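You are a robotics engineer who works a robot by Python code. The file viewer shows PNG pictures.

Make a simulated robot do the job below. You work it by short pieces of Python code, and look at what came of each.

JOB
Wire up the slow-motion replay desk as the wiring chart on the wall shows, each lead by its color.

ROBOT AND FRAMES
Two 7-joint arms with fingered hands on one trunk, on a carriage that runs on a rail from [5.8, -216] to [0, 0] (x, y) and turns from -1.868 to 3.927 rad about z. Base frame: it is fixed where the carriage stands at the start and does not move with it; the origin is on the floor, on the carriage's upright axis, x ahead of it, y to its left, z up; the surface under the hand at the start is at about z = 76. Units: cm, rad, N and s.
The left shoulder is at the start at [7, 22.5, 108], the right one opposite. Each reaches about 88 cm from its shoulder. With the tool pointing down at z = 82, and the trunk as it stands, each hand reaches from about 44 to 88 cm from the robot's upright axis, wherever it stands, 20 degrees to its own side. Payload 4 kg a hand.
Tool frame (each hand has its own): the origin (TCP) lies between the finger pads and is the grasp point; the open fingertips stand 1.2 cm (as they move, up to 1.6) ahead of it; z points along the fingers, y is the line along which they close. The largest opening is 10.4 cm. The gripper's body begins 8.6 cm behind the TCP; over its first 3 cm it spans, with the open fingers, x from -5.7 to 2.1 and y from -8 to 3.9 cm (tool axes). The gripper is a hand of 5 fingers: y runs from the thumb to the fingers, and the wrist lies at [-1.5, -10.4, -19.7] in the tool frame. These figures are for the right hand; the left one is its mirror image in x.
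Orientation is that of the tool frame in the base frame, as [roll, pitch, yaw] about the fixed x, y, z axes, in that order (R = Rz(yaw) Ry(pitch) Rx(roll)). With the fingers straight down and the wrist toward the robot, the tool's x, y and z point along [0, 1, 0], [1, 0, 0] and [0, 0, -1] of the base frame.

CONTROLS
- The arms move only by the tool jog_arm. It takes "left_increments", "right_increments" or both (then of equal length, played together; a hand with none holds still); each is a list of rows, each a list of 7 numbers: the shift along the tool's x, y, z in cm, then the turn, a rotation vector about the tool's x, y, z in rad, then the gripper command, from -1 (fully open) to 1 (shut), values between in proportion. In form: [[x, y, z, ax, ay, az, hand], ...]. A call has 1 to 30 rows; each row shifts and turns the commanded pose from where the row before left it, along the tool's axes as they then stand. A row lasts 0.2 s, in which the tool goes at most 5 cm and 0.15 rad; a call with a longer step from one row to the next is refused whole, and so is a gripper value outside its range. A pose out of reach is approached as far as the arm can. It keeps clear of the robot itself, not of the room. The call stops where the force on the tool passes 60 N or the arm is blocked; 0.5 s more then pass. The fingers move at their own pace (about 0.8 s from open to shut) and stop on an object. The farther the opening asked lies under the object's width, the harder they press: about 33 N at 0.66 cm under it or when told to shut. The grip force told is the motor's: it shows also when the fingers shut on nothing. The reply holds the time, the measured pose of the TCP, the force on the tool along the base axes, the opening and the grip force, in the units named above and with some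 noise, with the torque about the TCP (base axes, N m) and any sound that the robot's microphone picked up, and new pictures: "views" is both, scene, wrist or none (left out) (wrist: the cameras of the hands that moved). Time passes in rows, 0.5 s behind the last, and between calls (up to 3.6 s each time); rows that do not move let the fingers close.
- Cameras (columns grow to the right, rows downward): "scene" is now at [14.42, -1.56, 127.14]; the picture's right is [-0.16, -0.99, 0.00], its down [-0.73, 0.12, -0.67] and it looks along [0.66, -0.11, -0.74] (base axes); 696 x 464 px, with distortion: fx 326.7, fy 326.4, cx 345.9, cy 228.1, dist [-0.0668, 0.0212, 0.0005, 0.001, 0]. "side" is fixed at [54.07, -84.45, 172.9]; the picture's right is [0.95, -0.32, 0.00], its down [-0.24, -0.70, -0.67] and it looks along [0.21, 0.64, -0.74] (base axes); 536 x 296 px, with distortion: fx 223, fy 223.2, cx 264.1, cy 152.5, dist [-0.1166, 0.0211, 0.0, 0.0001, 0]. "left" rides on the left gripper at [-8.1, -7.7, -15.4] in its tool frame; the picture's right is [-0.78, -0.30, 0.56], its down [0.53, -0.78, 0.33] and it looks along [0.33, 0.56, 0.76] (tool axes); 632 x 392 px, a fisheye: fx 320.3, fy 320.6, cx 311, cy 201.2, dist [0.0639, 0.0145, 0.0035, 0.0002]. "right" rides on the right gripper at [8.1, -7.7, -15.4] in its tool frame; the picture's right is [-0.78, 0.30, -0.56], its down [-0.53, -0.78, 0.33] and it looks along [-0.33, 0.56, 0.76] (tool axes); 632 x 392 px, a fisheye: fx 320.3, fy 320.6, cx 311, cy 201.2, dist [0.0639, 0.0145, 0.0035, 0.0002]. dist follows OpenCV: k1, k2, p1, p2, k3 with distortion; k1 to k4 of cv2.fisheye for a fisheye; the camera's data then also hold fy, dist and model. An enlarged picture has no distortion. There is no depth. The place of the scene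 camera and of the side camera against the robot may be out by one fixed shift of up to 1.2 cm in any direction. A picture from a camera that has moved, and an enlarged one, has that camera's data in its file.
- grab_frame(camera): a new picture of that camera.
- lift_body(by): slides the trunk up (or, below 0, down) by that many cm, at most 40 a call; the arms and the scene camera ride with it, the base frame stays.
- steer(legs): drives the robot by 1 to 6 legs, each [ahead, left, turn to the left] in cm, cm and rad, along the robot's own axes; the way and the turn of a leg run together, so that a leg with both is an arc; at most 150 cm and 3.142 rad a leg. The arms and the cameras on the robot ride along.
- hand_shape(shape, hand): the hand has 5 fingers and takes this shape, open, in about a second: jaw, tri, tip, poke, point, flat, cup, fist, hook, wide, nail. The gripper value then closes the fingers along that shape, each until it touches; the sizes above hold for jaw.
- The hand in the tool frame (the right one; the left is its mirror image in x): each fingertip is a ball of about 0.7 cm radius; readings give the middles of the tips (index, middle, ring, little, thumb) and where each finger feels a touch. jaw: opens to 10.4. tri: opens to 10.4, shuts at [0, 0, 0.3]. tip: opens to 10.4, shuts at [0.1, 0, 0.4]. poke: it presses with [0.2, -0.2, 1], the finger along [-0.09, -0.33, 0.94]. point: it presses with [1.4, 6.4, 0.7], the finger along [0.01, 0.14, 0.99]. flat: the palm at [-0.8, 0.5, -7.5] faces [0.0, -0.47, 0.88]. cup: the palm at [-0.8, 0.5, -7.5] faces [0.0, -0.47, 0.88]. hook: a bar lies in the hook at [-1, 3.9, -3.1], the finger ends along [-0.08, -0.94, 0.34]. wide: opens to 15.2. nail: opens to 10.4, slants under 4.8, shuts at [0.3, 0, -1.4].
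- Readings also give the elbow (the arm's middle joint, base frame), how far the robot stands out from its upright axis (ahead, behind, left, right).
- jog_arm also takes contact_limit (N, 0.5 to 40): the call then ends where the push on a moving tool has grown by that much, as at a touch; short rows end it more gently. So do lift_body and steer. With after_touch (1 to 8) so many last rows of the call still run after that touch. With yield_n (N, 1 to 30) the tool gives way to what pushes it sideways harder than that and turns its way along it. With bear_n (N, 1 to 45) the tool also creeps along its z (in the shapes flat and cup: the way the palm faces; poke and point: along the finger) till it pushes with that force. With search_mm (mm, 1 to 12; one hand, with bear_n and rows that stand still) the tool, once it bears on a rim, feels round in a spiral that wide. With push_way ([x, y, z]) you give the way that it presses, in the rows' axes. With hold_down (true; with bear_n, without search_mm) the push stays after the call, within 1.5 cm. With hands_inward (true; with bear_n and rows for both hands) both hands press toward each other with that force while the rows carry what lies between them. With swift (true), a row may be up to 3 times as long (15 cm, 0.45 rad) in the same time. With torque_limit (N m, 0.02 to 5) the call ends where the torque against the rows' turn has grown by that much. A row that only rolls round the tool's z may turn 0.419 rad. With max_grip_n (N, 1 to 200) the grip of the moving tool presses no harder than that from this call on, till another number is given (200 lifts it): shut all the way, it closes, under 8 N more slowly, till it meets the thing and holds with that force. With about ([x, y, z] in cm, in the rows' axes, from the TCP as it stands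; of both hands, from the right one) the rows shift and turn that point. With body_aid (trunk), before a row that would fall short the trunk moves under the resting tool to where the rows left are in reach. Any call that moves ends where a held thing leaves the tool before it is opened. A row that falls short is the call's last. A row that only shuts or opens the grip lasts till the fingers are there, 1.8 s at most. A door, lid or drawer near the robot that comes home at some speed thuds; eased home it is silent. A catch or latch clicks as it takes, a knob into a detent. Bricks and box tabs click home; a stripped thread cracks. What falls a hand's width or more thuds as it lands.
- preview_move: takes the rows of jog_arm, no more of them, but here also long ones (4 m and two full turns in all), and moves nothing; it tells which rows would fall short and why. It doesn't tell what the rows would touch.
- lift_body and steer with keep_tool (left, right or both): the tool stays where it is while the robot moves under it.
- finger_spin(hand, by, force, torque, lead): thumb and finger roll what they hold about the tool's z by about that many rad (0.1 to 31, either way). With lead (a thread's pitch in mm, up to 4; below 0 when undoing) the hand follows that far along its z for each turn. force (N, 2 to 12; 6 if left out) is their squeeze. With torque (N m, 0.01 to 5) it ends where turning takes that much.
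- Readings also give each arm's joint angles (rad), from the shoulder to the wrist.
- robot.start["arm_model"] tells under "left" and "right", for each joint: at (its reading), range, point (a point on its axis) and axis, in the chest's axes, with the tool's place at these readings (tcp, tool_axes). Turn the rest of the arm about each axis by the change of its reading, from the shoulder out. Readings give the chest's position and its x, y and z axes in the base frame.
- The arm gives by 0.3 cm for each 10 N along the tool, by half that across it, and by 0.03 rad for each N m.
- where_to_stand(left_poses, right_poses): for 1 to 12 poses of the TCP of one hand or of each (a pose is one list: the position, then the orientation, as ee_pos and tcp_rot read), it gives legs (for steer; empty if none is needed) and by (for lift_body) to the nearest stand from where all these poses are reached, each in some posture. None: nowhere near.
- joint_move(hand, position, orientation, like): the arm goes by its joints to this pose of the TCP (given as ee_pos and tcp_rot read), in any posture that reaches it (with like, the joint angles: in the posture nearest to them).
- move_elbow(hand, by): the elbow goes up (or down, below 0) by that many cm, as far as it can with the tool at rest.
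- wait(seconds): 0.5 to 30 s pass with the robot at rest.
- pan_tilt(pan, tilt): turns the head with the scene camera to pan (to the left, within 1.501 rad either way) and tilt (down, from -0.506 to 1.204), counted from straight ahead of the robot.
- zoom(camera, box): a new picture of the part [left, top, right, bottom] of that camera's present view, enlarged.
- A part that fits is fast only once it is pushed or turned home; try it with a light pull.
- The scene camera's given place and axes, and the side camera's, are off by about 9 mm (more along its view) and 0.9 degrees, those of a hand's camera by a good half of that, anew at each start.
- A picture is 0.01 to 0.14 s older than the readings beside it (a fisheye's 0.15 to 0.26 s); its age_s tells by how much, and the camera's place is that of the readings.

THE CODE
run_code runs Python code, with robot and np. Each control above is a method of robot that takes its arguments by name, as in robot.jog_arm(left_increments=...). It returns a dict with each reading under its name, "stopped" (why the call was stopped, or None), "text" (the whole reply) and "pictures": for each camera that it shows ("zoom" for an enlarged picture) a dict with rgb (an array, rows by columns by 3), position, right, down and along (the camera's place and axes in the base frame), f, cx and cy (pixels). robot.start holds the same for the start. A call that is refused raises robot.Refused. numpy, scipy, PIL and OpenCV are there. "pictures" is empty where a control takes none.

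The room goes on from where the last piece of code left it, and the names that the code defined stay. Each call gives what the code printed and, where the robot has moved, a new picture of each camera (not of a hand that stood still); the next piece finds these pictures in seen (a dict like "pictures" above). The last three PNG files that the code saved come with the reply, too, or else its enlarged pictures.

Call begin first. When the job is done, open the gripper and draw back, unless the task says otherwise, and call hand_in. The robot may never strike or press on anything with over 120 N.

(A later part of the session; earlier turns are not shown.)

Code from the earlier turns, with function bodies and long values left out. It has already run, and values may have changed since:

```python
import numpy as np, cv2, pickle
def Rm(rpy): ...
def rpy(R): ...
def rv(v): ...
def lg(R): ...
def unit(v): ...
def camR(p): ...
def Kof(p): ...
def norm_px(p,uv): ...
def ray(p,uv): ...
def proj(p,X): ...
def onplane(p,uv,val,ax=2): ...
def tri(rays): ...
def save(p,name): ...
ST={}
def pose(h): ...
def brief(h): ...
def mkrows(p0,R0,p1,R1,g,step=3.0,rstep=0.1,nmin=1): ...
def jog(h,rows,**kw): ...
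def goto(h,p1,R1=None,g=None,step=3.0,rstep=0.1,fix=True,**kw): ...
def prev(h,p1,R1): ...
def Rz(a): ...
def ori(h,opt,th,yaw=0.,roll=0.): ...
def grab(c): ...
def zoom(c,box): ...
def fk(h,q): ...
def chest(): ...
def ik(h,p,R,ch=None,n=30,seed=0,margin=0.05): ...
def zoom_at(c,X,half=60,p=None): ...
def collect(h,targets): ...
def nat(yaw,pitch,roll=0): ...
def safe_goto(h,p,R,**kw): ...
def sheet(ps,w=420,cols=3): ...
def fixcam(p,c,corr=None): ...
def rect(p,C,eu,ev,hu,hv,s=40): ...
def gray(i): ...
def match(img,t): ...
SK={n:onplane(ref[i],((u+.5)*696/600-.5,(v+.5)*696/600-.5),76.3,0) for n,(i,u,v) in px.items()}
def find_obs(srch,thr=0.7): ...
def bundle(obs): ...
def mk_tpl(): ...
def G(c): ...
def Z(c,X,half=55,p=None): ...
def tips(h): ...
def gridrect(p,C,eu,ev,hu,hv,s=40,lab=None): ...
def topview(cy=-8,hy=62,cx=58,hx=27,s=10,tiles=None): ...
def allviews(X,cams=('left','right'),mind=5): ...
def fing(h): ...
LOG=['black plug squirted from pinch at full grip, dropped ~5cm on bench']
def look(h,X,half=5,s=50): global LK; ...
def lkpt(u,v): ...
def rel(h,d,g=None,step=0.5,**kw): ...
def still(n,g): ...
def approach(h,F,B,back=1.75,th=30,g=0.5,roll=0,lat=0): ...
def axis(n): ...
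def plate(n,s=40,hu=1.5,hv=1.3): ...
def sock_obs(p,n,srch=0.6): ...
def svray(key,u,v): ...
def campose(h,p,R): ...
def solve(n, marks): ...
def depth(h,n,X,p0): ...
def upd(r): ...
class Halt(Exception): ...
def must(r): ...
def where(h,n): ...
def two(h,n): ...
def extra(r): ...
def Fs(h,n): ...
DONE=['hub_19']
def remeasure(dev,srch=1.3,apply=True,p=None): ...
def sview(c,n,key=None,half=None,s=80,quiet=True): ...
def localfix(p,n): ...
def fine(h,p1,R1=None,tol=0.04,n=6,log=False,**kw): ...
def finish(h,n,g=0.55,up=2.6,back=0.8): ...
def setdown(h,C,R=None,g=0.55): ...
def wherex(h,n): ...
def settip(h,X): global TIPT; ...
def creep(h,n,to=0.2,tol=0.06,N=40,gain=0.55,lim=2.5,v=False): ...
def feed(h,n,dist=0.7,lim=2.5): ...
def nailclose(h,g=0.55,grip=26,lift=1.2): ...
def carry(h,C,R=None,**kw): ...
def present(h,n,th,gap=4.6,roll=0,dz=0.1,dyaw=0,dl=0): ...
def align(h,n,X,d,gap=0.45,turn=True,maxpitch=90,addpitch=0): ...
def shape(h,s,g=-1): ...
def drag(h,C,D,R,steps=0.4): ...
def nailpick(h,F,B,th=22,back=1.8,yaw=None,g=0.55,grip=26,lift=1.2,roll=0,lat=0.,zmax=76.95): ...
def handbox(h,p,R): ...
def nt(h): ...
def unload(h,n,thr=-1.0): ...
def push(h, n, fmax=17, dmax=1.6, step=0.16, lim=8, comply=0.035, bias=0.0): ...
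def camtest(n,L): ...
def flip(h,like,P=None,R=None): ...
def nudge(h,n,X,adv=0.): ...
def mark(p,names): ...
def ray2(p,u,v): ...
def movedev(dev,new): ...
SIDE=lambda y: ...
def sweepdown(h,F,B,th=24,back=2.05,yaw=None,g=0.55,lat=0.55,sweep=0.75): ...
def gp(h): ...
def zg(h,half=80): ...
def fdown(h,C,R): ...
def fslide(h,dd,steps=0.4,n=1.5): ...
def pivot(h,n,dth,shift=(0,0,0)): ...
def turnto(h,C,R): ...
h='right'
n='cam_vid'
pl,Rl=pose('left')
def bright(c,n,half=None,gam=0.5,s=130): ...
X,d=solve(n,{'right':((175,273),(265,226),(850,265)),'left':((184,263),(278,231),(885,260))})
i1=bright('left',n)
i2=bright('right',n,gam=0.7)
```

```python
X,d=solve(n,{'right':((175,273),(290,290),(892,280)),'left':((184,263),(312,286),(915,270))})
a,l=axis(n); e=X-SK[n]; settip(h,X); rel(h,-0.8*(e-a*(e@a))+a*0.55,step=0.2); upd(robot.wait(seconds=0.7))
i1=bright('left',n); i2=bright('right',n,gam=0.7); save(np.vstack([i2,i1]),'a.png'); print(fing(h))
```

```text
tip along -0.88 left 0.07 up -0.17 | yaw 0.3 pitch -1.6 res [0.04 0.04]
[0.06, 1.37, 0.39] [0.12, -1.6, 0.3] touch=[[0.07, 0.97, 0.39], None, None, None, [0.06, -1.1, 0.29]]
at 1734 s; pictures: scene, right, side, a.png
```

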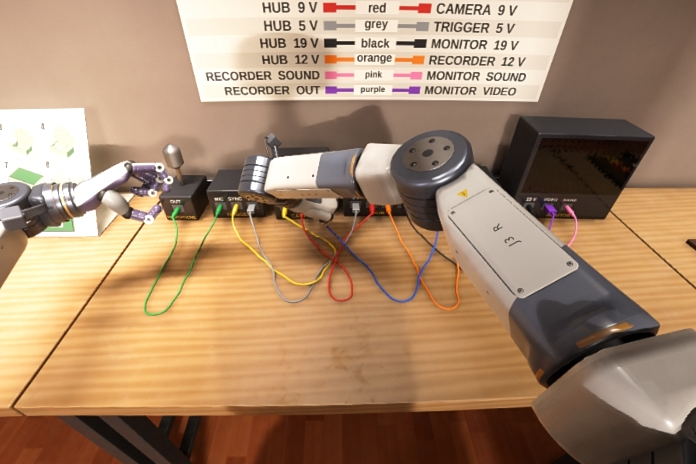

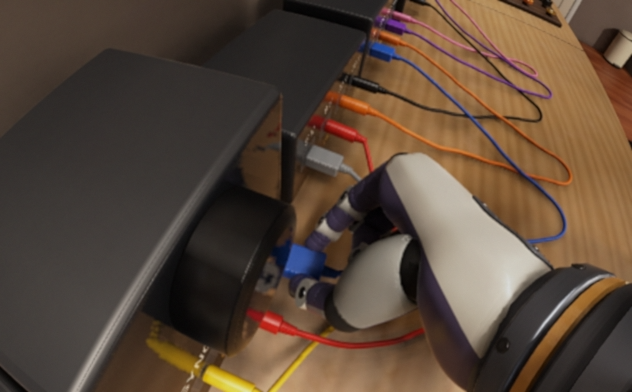

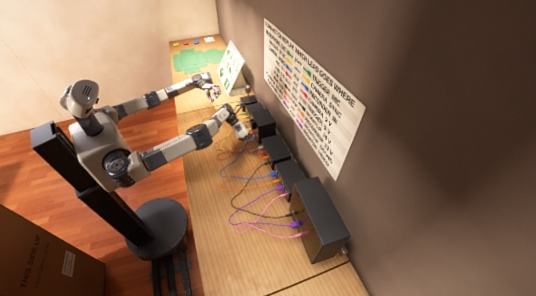

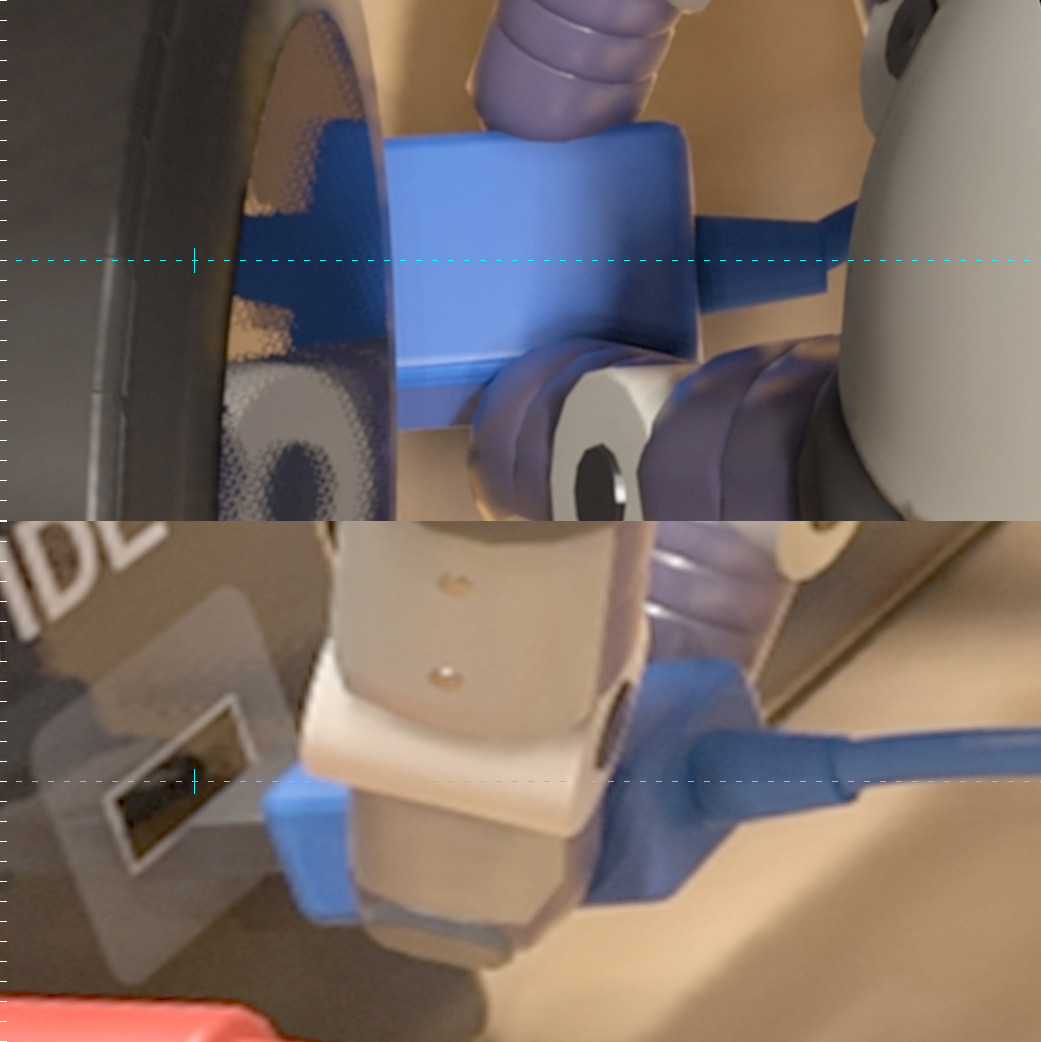

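```python
X,d=solve(n,{'right':((175,273),(215,296),(825,256)),'left':((184,263),(251,289),(858,247))})
align(h,n,X,d,gap=0.4); upd(robot.wait(seconds=0.7))
i1=bright('left',n); i2=bright('right',n,gam=0.7); save(np.vstack([i2,i1]),'a.png'); print(fing(h))
```

```text
tip along -0.34 left 0.11 up -0.18 | yaw 2.7 pitch -3.0 res [0.09 0.09]
[-0.29 -0.03 -0.03] right p=[76.51  8.72 80.56] rpy=[ 3.134 -0.584  0.077] F=[-0.1, -0.4, -0.8] w=1.81 g=12.0 stop=None
[0.06, 1.37, 0.39] [0.12, -1.6, 0.3] touch=[[0.08, 1.02, 0.45], None, None, None, [0.08, -1.05, 0.27]]
at 1736 s; pictures: scene, right, side, a.png
```

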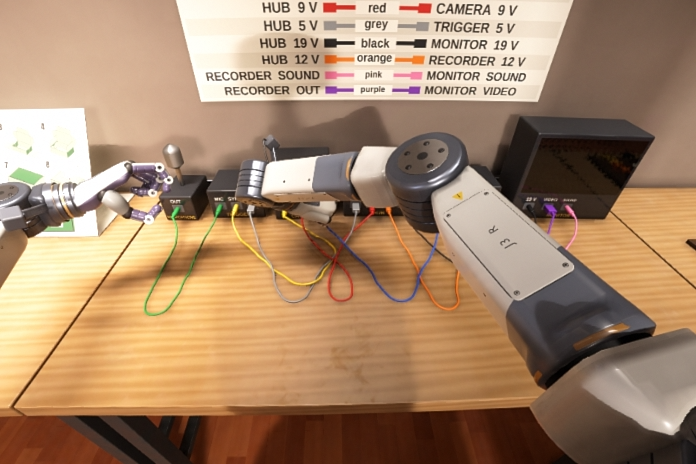

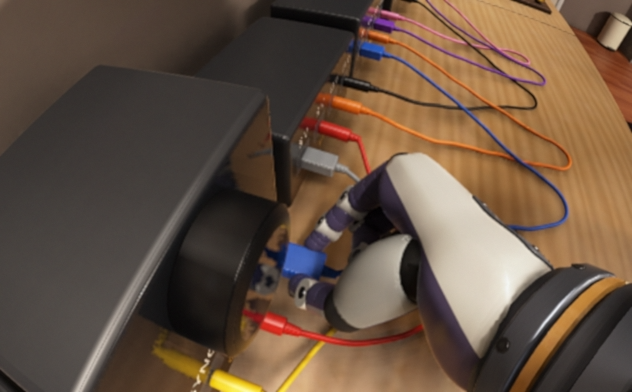

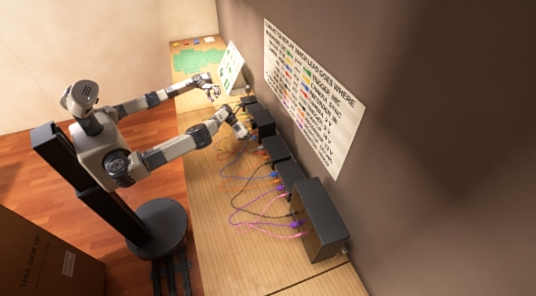

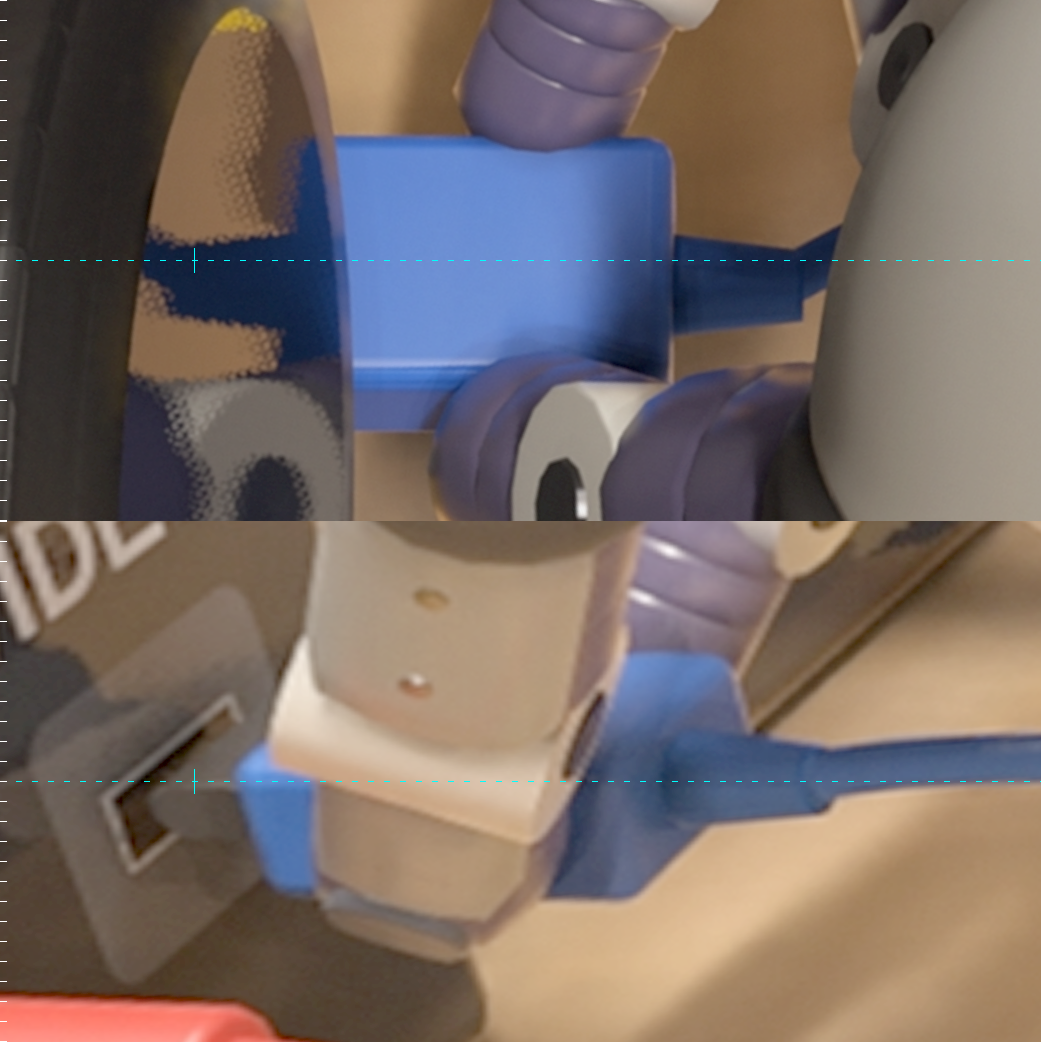

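```python
rel(h,[0,0,-0.1]-l*0.02,step=0.1); upd(robot.wait(seconds=0.5)); settip(h,SK[n]-a*0.27); i0=bright('left',n)
feed(h,n,0.7); upd(robot.wait(seconds=0.7))
i1=bright('left',n); i2=bright('right',n,gam=0.7); save(i0,'b.png'); save(np.vstack([i2,i1]),'a.png'); print(fing(h))
```

```text
feed [ 0.19 -0.05  0.  ] [-2.4 -0.5 -0.2] 1.65 15.3 stopped in row 9 (right hand): the force on the tool changed by as much as was asked; the 
[0.12, 1.51, 0.38] [0.06, -1.46, 0.31] touch=[[0.1, 1.1, 0.4], None, None, None, [0.1, -1.05, 0.31]]
at 1740 s; pictures: scene, right, side, b.png, a.png
```

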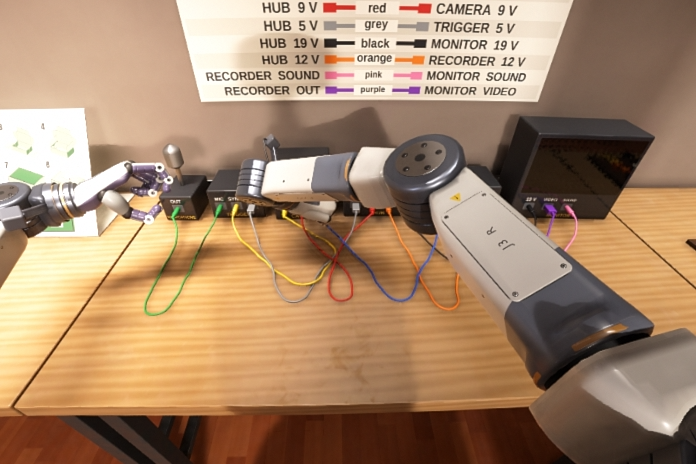

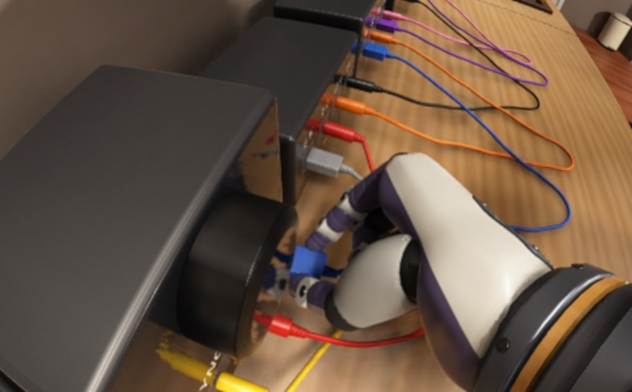

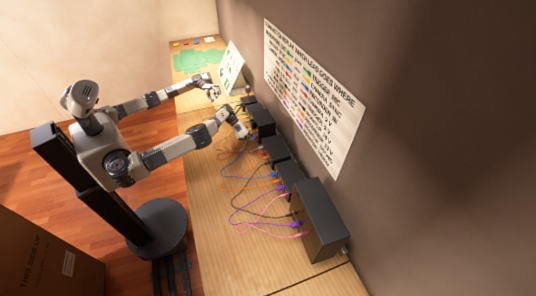

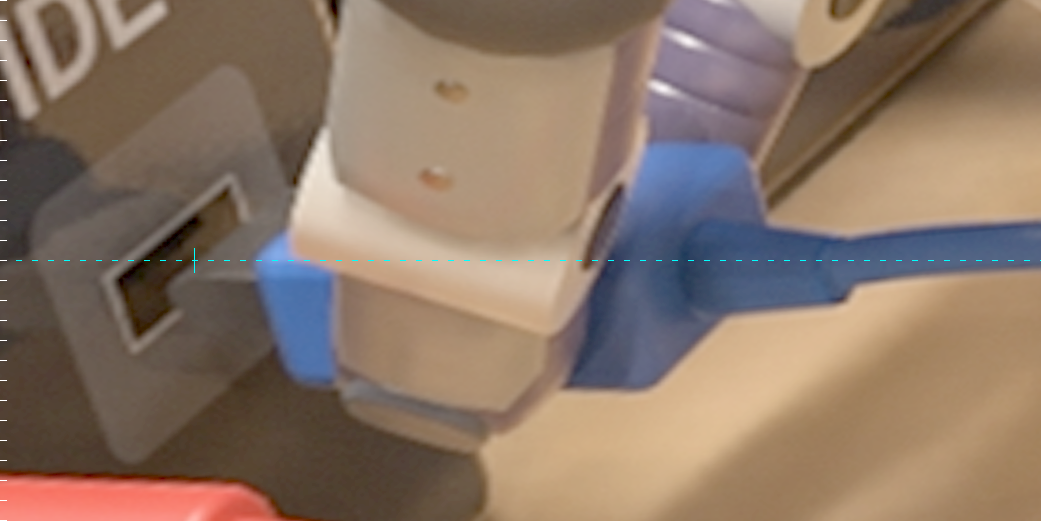

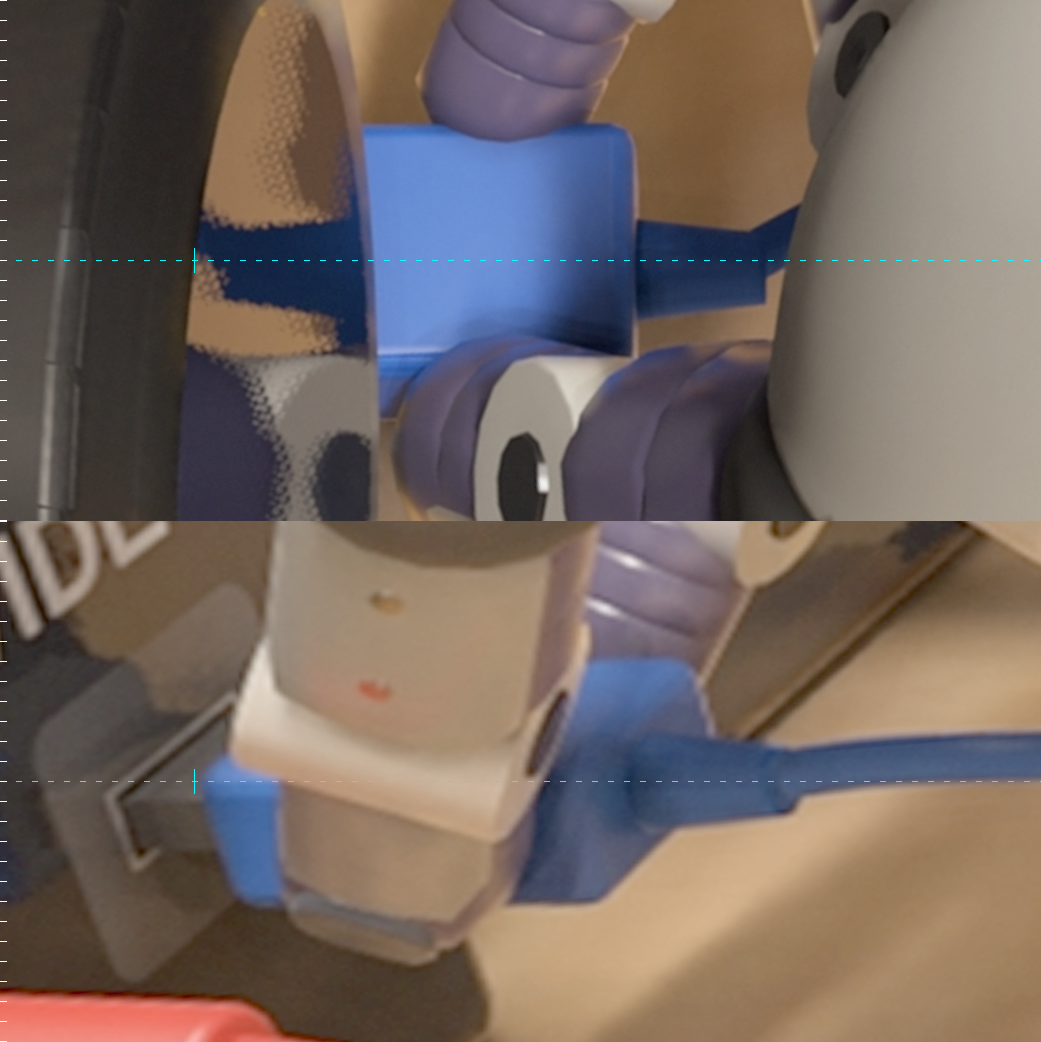

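```python
jog(h,still(3,1.0),max_grip_n=32); rel(h,[0,0,-0.08]+l*0.04,step=0.07); settip(h,SK[n]+a*0.15)
ok=push(h,n,fmax=9,dmax=1.2,comply=0.0); print(ok); upd(robot.wait(seconds=0.7))
i1=bright('left',n); i2=bright('right',n,gam=0.7); save(np.vstack([i2,i1]),'a.png'); print(fing(h))
```

```text
[0.24 0.06 0.08] [-1.5  0.4  0.3] 1.51 15.0 0.07 
   [ 0.28 -0.04  0.03] [1.6 1.5 1. ] 1.46 30.0 0.08 stopped in row 5 (right hand): the force on the tool changed by as much as was asked; the 
   [ 0.3  -0.05  0.  ] [-0.5  1.9  1.3] 1.46 32.1 -0.06 
   [ 0.47  0.03 -0.07] [-4.9  1.8  2. ] 1.46 31.7 -0.06 
   [ 0.51  0.04 -0.04] [-6.1  2.8  0.9] 1.46 32.0 -0.06 
   [ 0.5  -0.03  0.03] [-7.9  1.9  0.6] 1.46 31.9 -0.06 
   [ 0.61 -0.03 -0.01] [-10.7   0.6   1.9] 1.46 32.1 -0.06 
False
[0.06, 1.44, 0.36] [-0.06, -1.39, 0.13] touch=[[-0.07, 1.03, 0.44], None, None, None, [0.0, -1.02, 0.13]]
at 1753 s; pictures: scene, right, side, a.png
```

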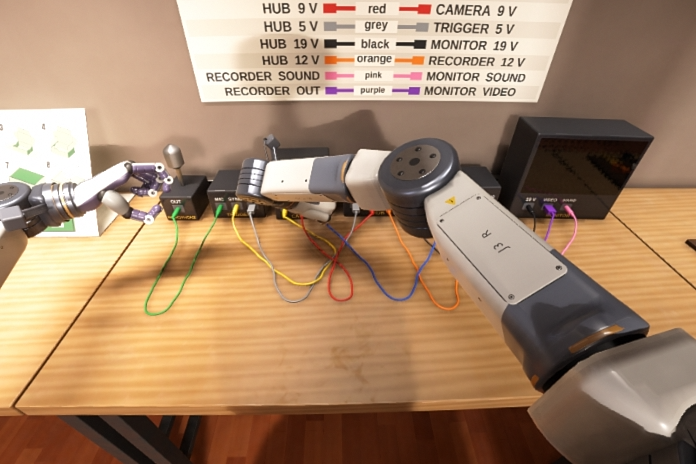

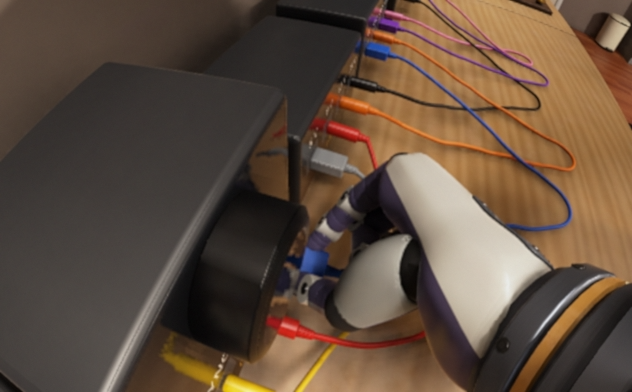

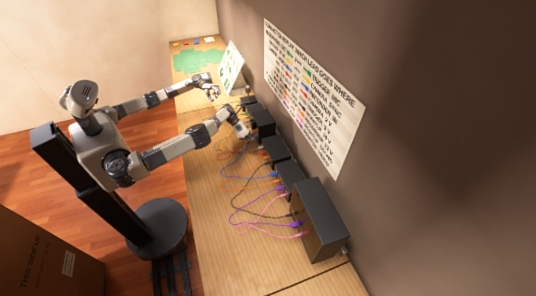

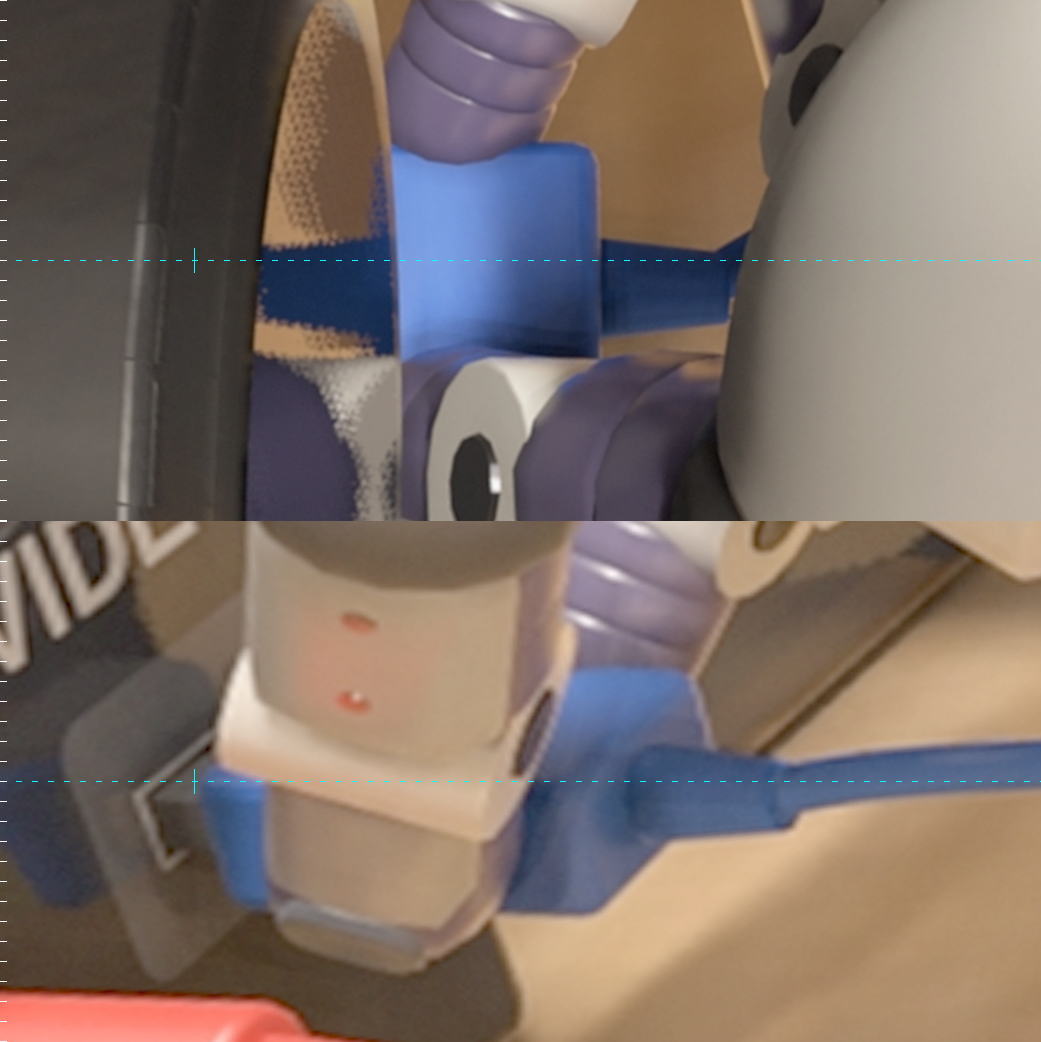

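```python
rel(h,l*0.03,step=0.07)
ok=push(h,n,fmax=16,dmax=1.35,comply=0.0); print(ok); upd(robot.wait(seconds=0.7))
i1=bright('left',n); i2=bright('right',n,gam=0.7); save(np.vstack([i2,i1]),'a.png'); print(fing(h))
```

```text
[ 0.66  0.05 -0.  ] [-11.6   2.    1.2] 1.46 32.1 -0.06 
   [ 0.71  0.08 -0.03] [-14.    0.2   3.4] 1.46 31.7 -0.06 
   [ 1.01  0.02 -0.02] [-11.1   1.8   2.9] 1.46 31.4 -0.06 heard: snap
True
[0.06, 1.44, 0.36] [-0.06, -1.39, 0.13] touch=[[-0.07, 1.09, 0.4], None, None, None, [0.01, -1.04, 0.23]]
at 1758 s; pictures: scene, right, side, a.png
```

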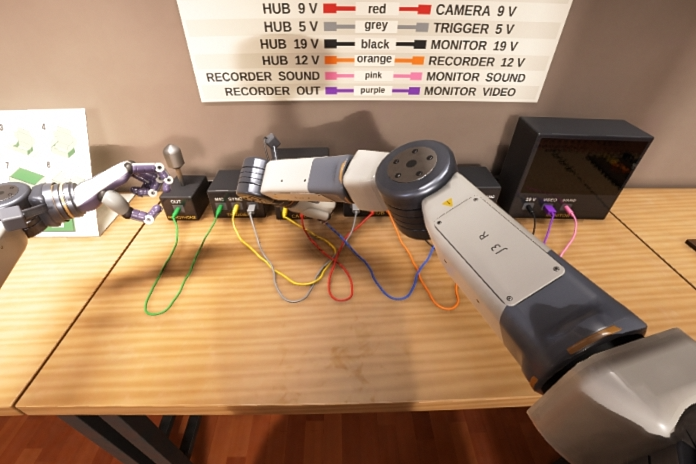

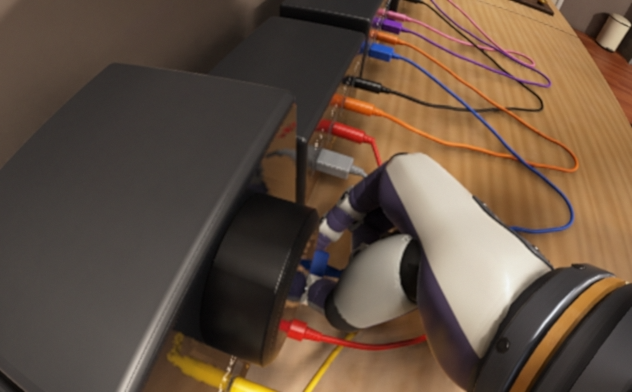

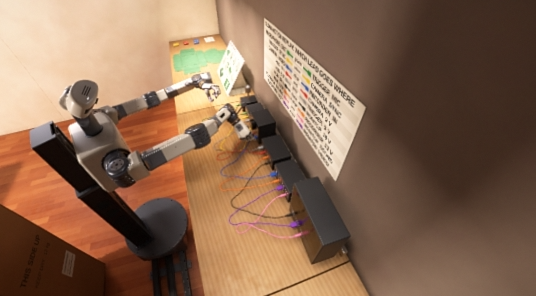

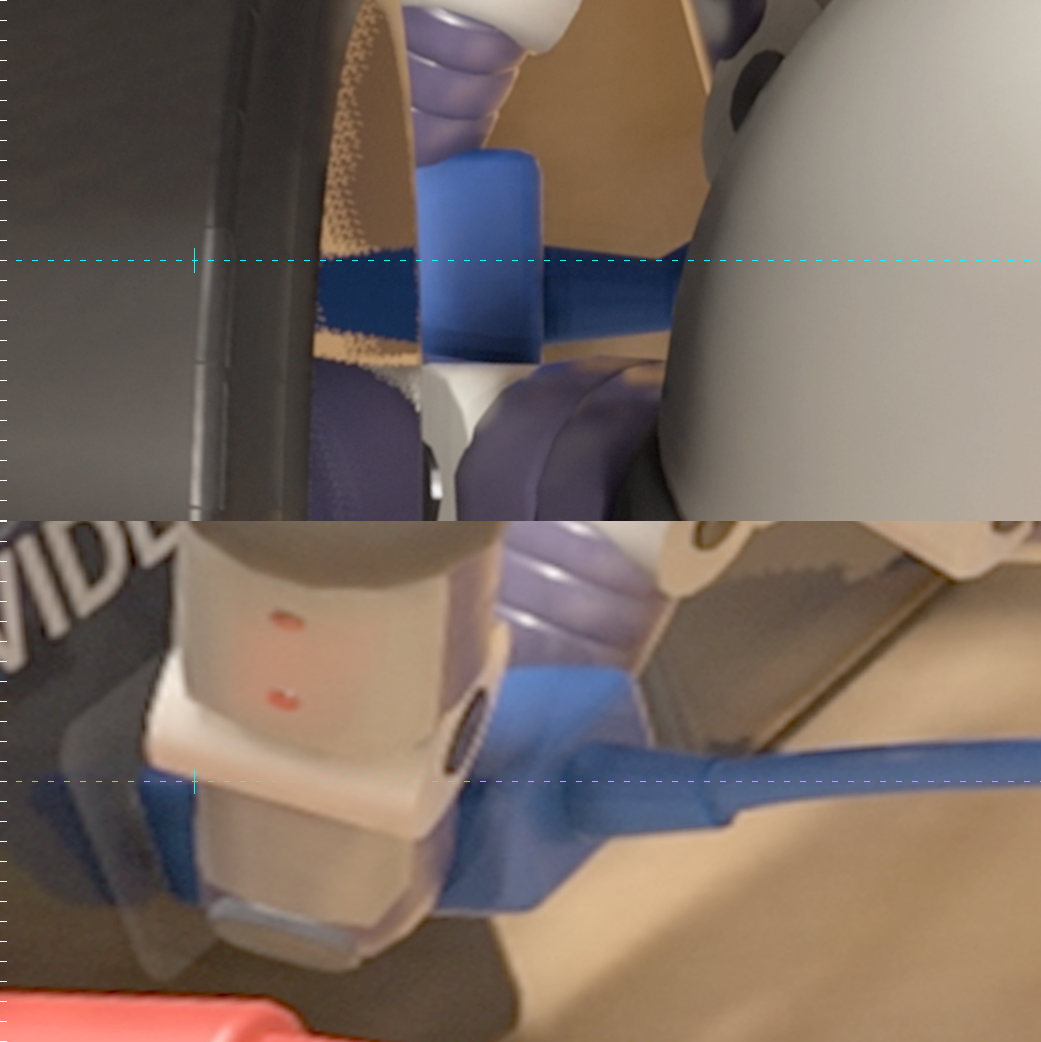

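```python
finish(h,n,g=0.48,back=2.0,up=2.3)
must(rel(h,-a*6+[0,0,4.5],step=0.8,contact_limit=4))
pl,Rl=pose('left'); print(safe_goto('left',[42,46,102],nat(-30,45,-15),step=2.5,fix=False))
for P,th,yw in (([62,-8,89],28,15),([54,-30,92],26,35),([44,-46,98],24,50)):
    ok=safe_goto(h,P,ori(h,'A',th,yw),step=2.5,fix=False); print(ok,ST['right_joint angles'],ST['right_elbow'])
    if not ok: break
print(len(DONE))
upd(robot.wait(seconds=3))
save(sheet([Z('scene',X,48)['rgb'] for X in ([79,36,80],[79,13,81],[80,-6,80],[80,-27,80])],2) if False else np.vstack([np.hstack([Z('scene',[78,35,80.5],52)['rgb'],Z('scene',[78,12,81],48)['rgb']]),np.hstack([Z('scene',[79,-7,80],48)['rgb'],Z('scene',[79,-27,80],52)['rgb']])]),'a.png')
save(Z('scene',[78,-48,80],58)['rgb'],'b.png')
save(Z('scene',[92,-9,112],185)['rgb'],'c.png')
```

```text
pull test [ 0.78  0.16 -0.1 ] [3.7 3.1 1.2] 
right p=[77.48  8.87 80.37] rpy=[ 3.134 -0.584  0.075] F=[-0.4, 0.0, -0.2] w=2.98 g=0.0 stop=None
True
True [2.061, 0.841, -2.131, 2.051, -1.957, 1.787, -0.134] [45.2, -31.04, 114.8]
True [2.334, 1.957, -1.972, 2.443, -2.271, 1.751, -1.292] [21.72, -50.46, 96.41]
True [2.248, 2.335, -1.306, 2.183, -1.827, 1.74, -2.244] [9.62, -48.44, 90.5]
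18
at 1784 s; pictures: scene, right, left, side, a.png, b.png, c.png
```

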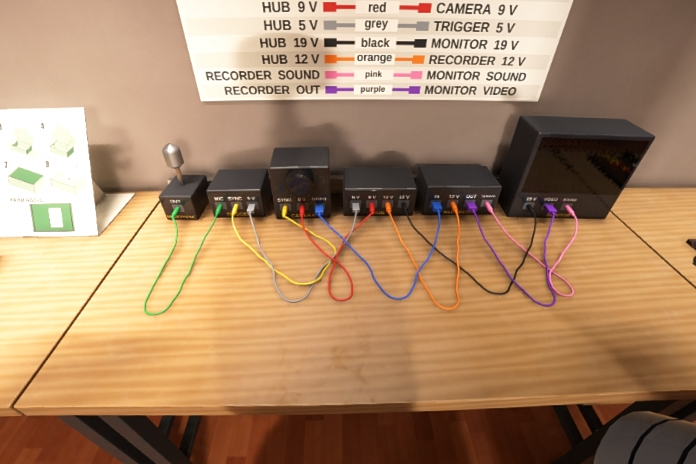

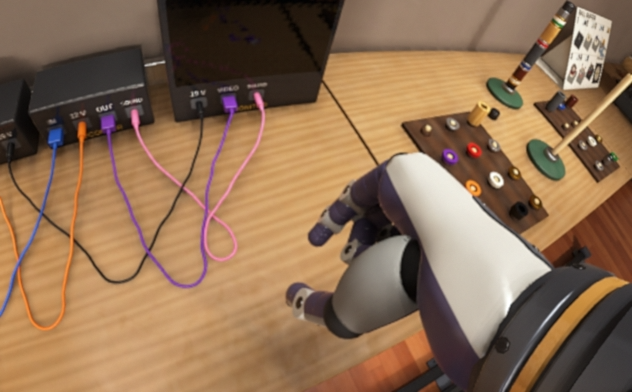

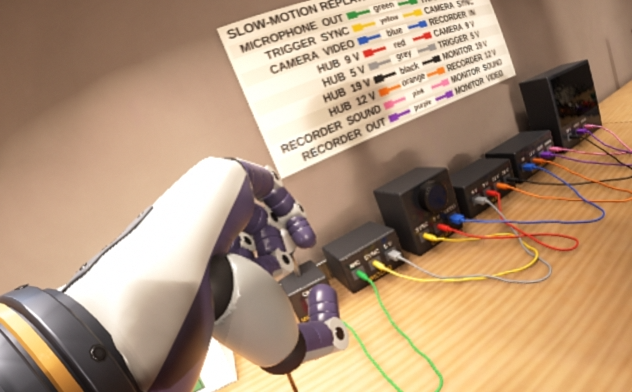

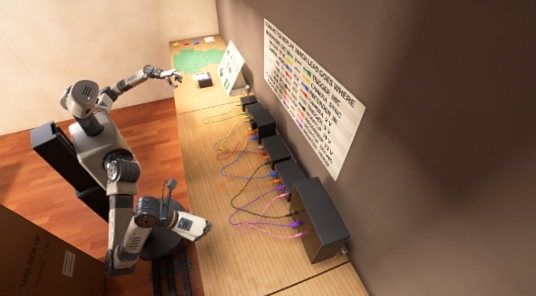

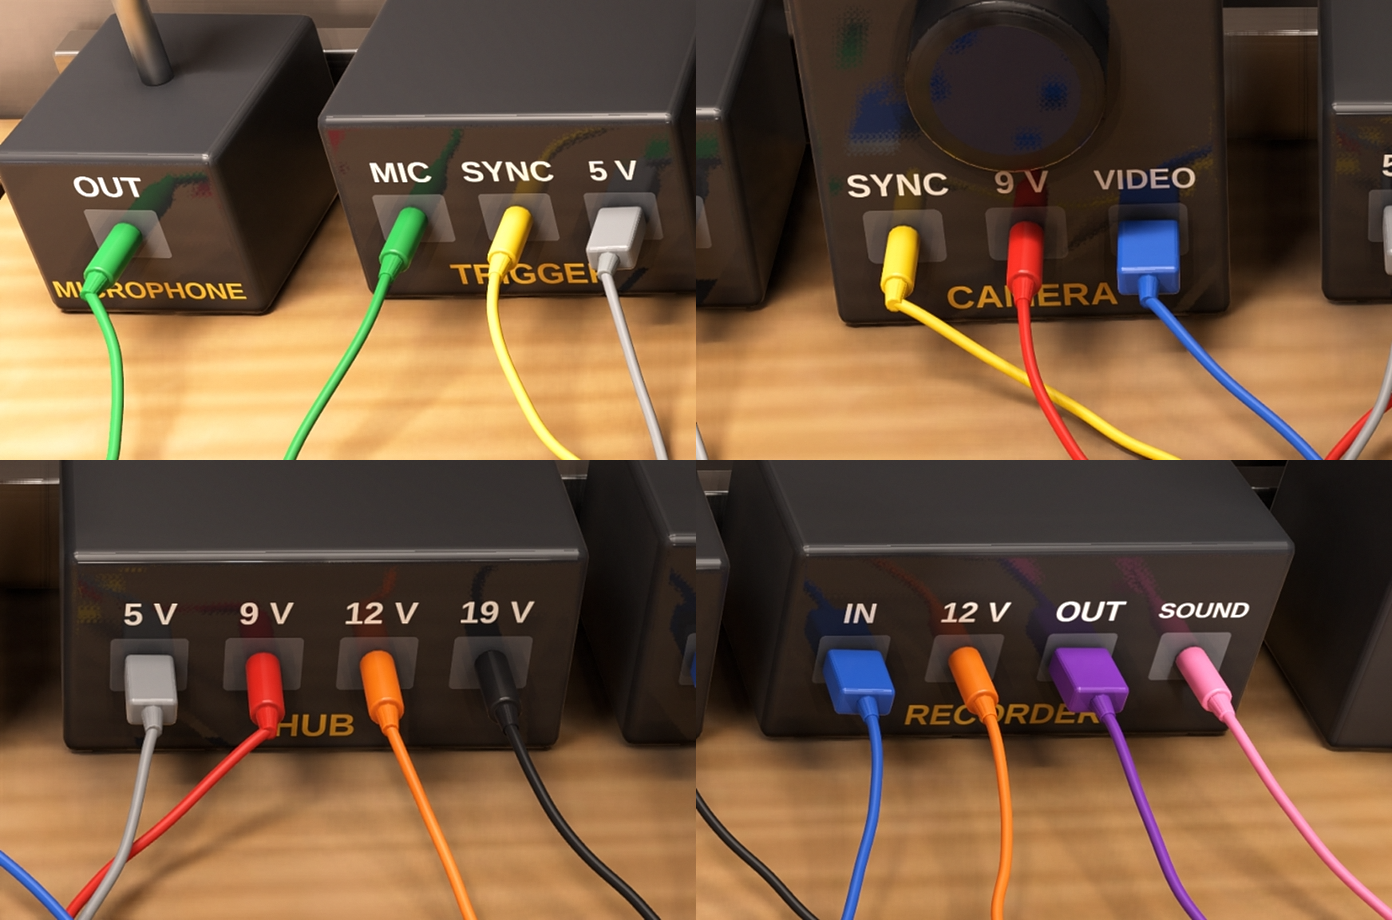

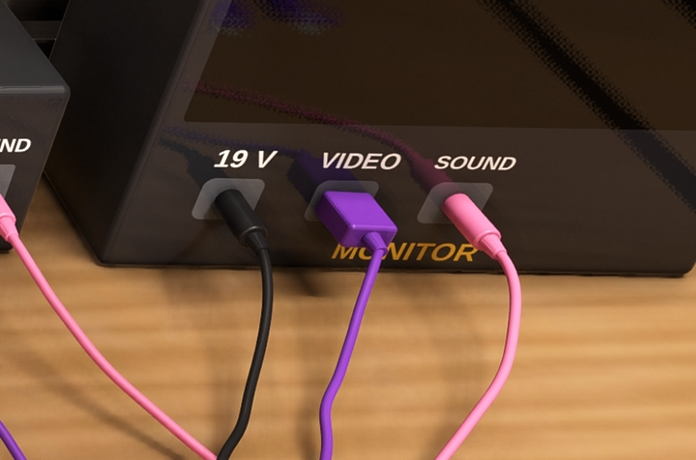

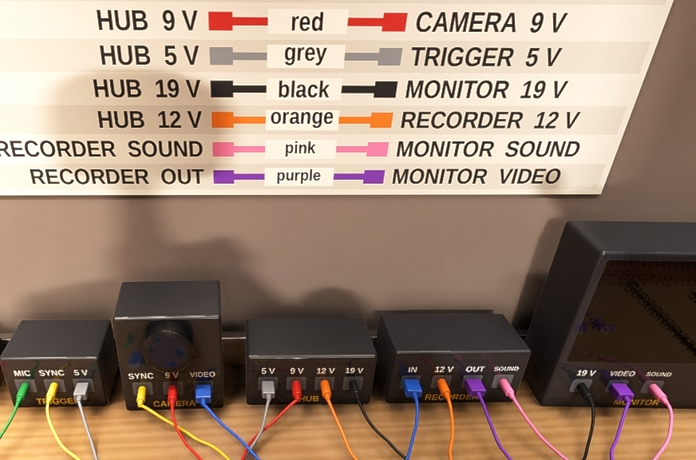

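```python
shape('right','jaw',-1); shape('left','jaw',-1)
jog('right',still(4,-1)); jog('left',still(4,-1)); print(brief('right')); print(brief('left'))
upd(robot.wait(seconds=5))
g_=lambda im:(255*(im/255.)**0.7).astype(np.uint8)
save(np.vstack([np.hstack([g_(Z('left',[78,30,80],33)['rgb']),g_(Z('left',[78,13,80],28)['rgb'])]),np.hstack([g_(Z('left',[79,-7,80],24)['rgb']),g_(Z('left',[79,-33,80],28)['rgb'])])]),'a.png')
s0=robot.start['pictures']['side']['rgb']; s1=robot.grab_frame(camera='side')['pictures']['side']['rgb']
save(cv2.resize(np.vstack([s0,s1]),None,fx=1.8,fy=1.8,interpolation=cv2.INTER_CUBIC),'b.png')
print(LOG)
```

```text
right p=[ 44.12 -45.85  98.15] rpy=[-3.14  -0.419  0.869] F=[-0.1, 0.1, 0.6] w=10.38 g=0.0 stop=None
left p=[ 41.82  45.86 101.94] rpy=[2.358 0.261 1.046] F=[-0.2, 0.1, 0.1] w=9.61 g=0.1 stop=None
['black plug squirted from pinch at full grip, dropped ~5cm on bench', 'black plug slipped at first insertion try, dropped ~4cm on bench', 'hub slid ~3mm when pushed after snap', 'trigger box slid back ~2 cm to the rail and turned ~3 deg while plugging', 'hub left end slid back another ~7mm at the grey plug']
at 1795 s; pictures: scene, right, left, side, a.png, b.png
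```

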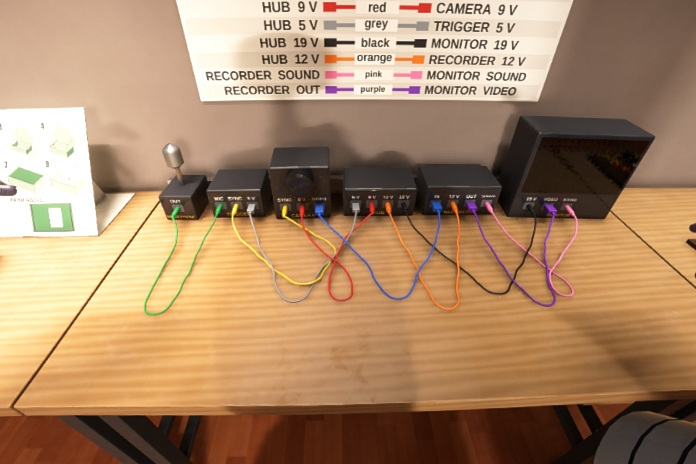

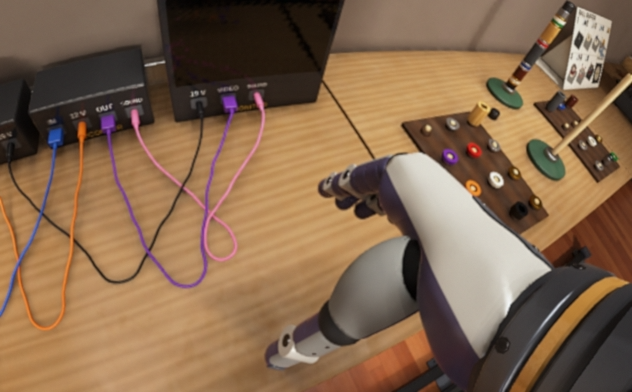

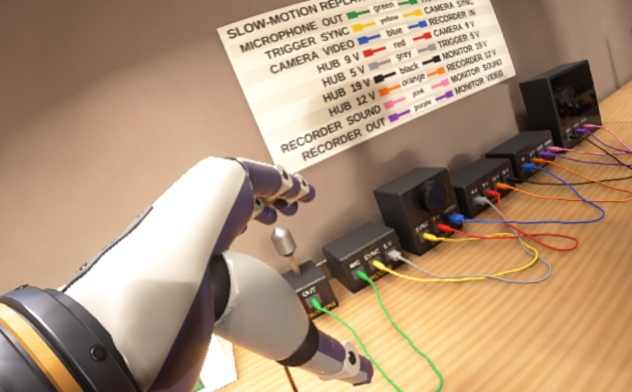

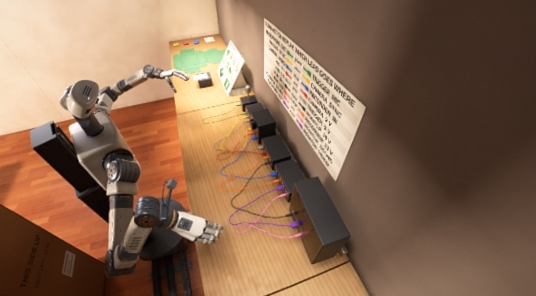

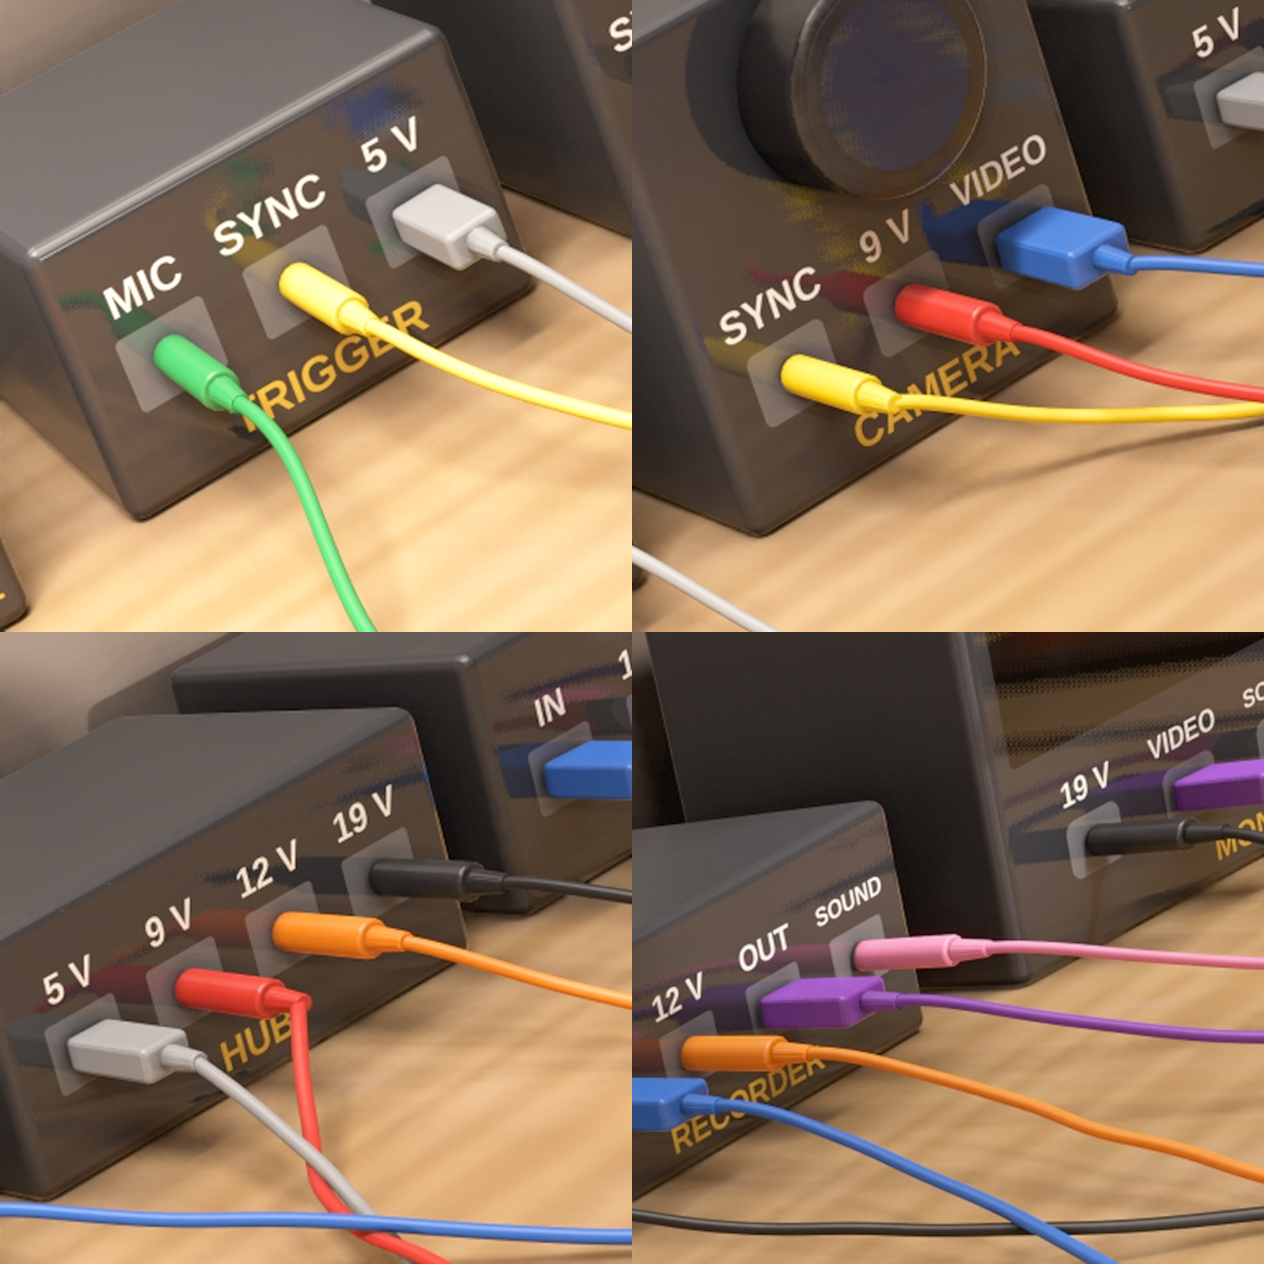

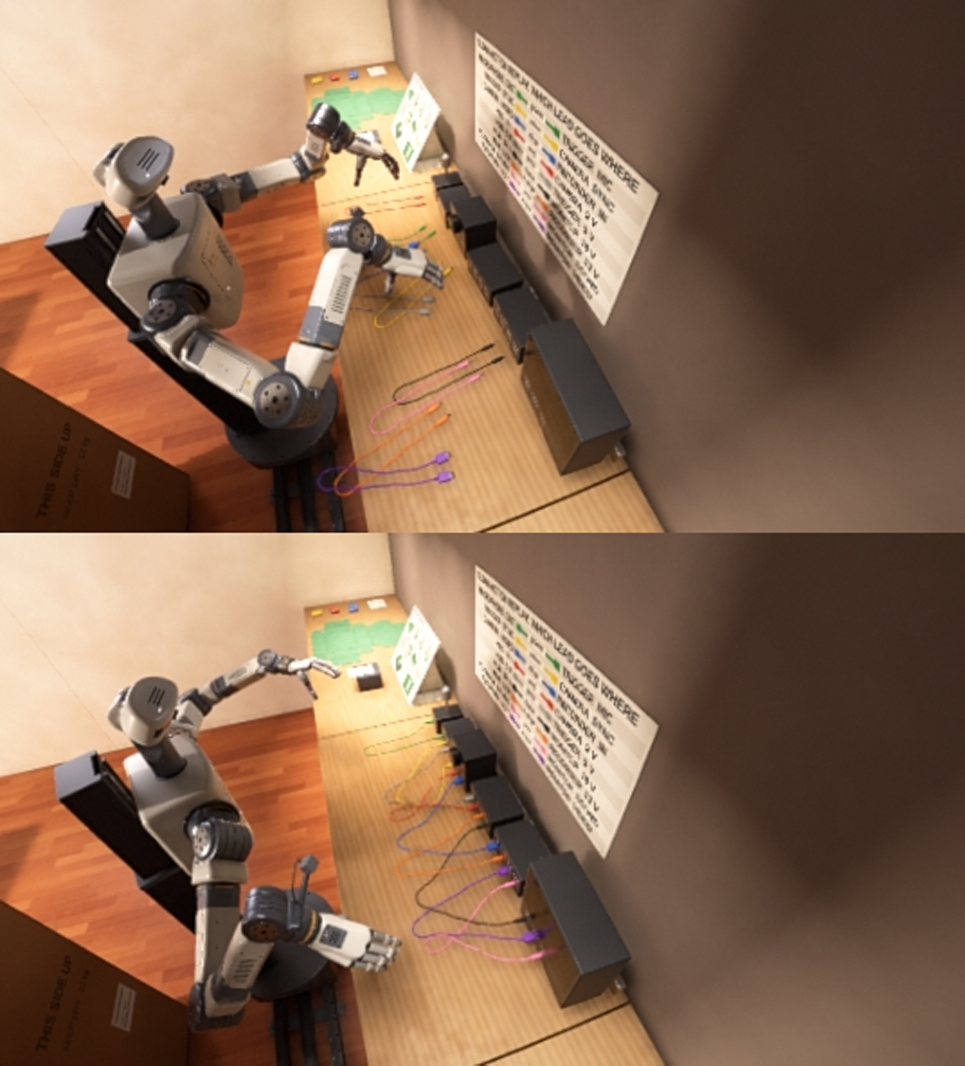

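Request:
hand_in()

```text
Handed in.
```

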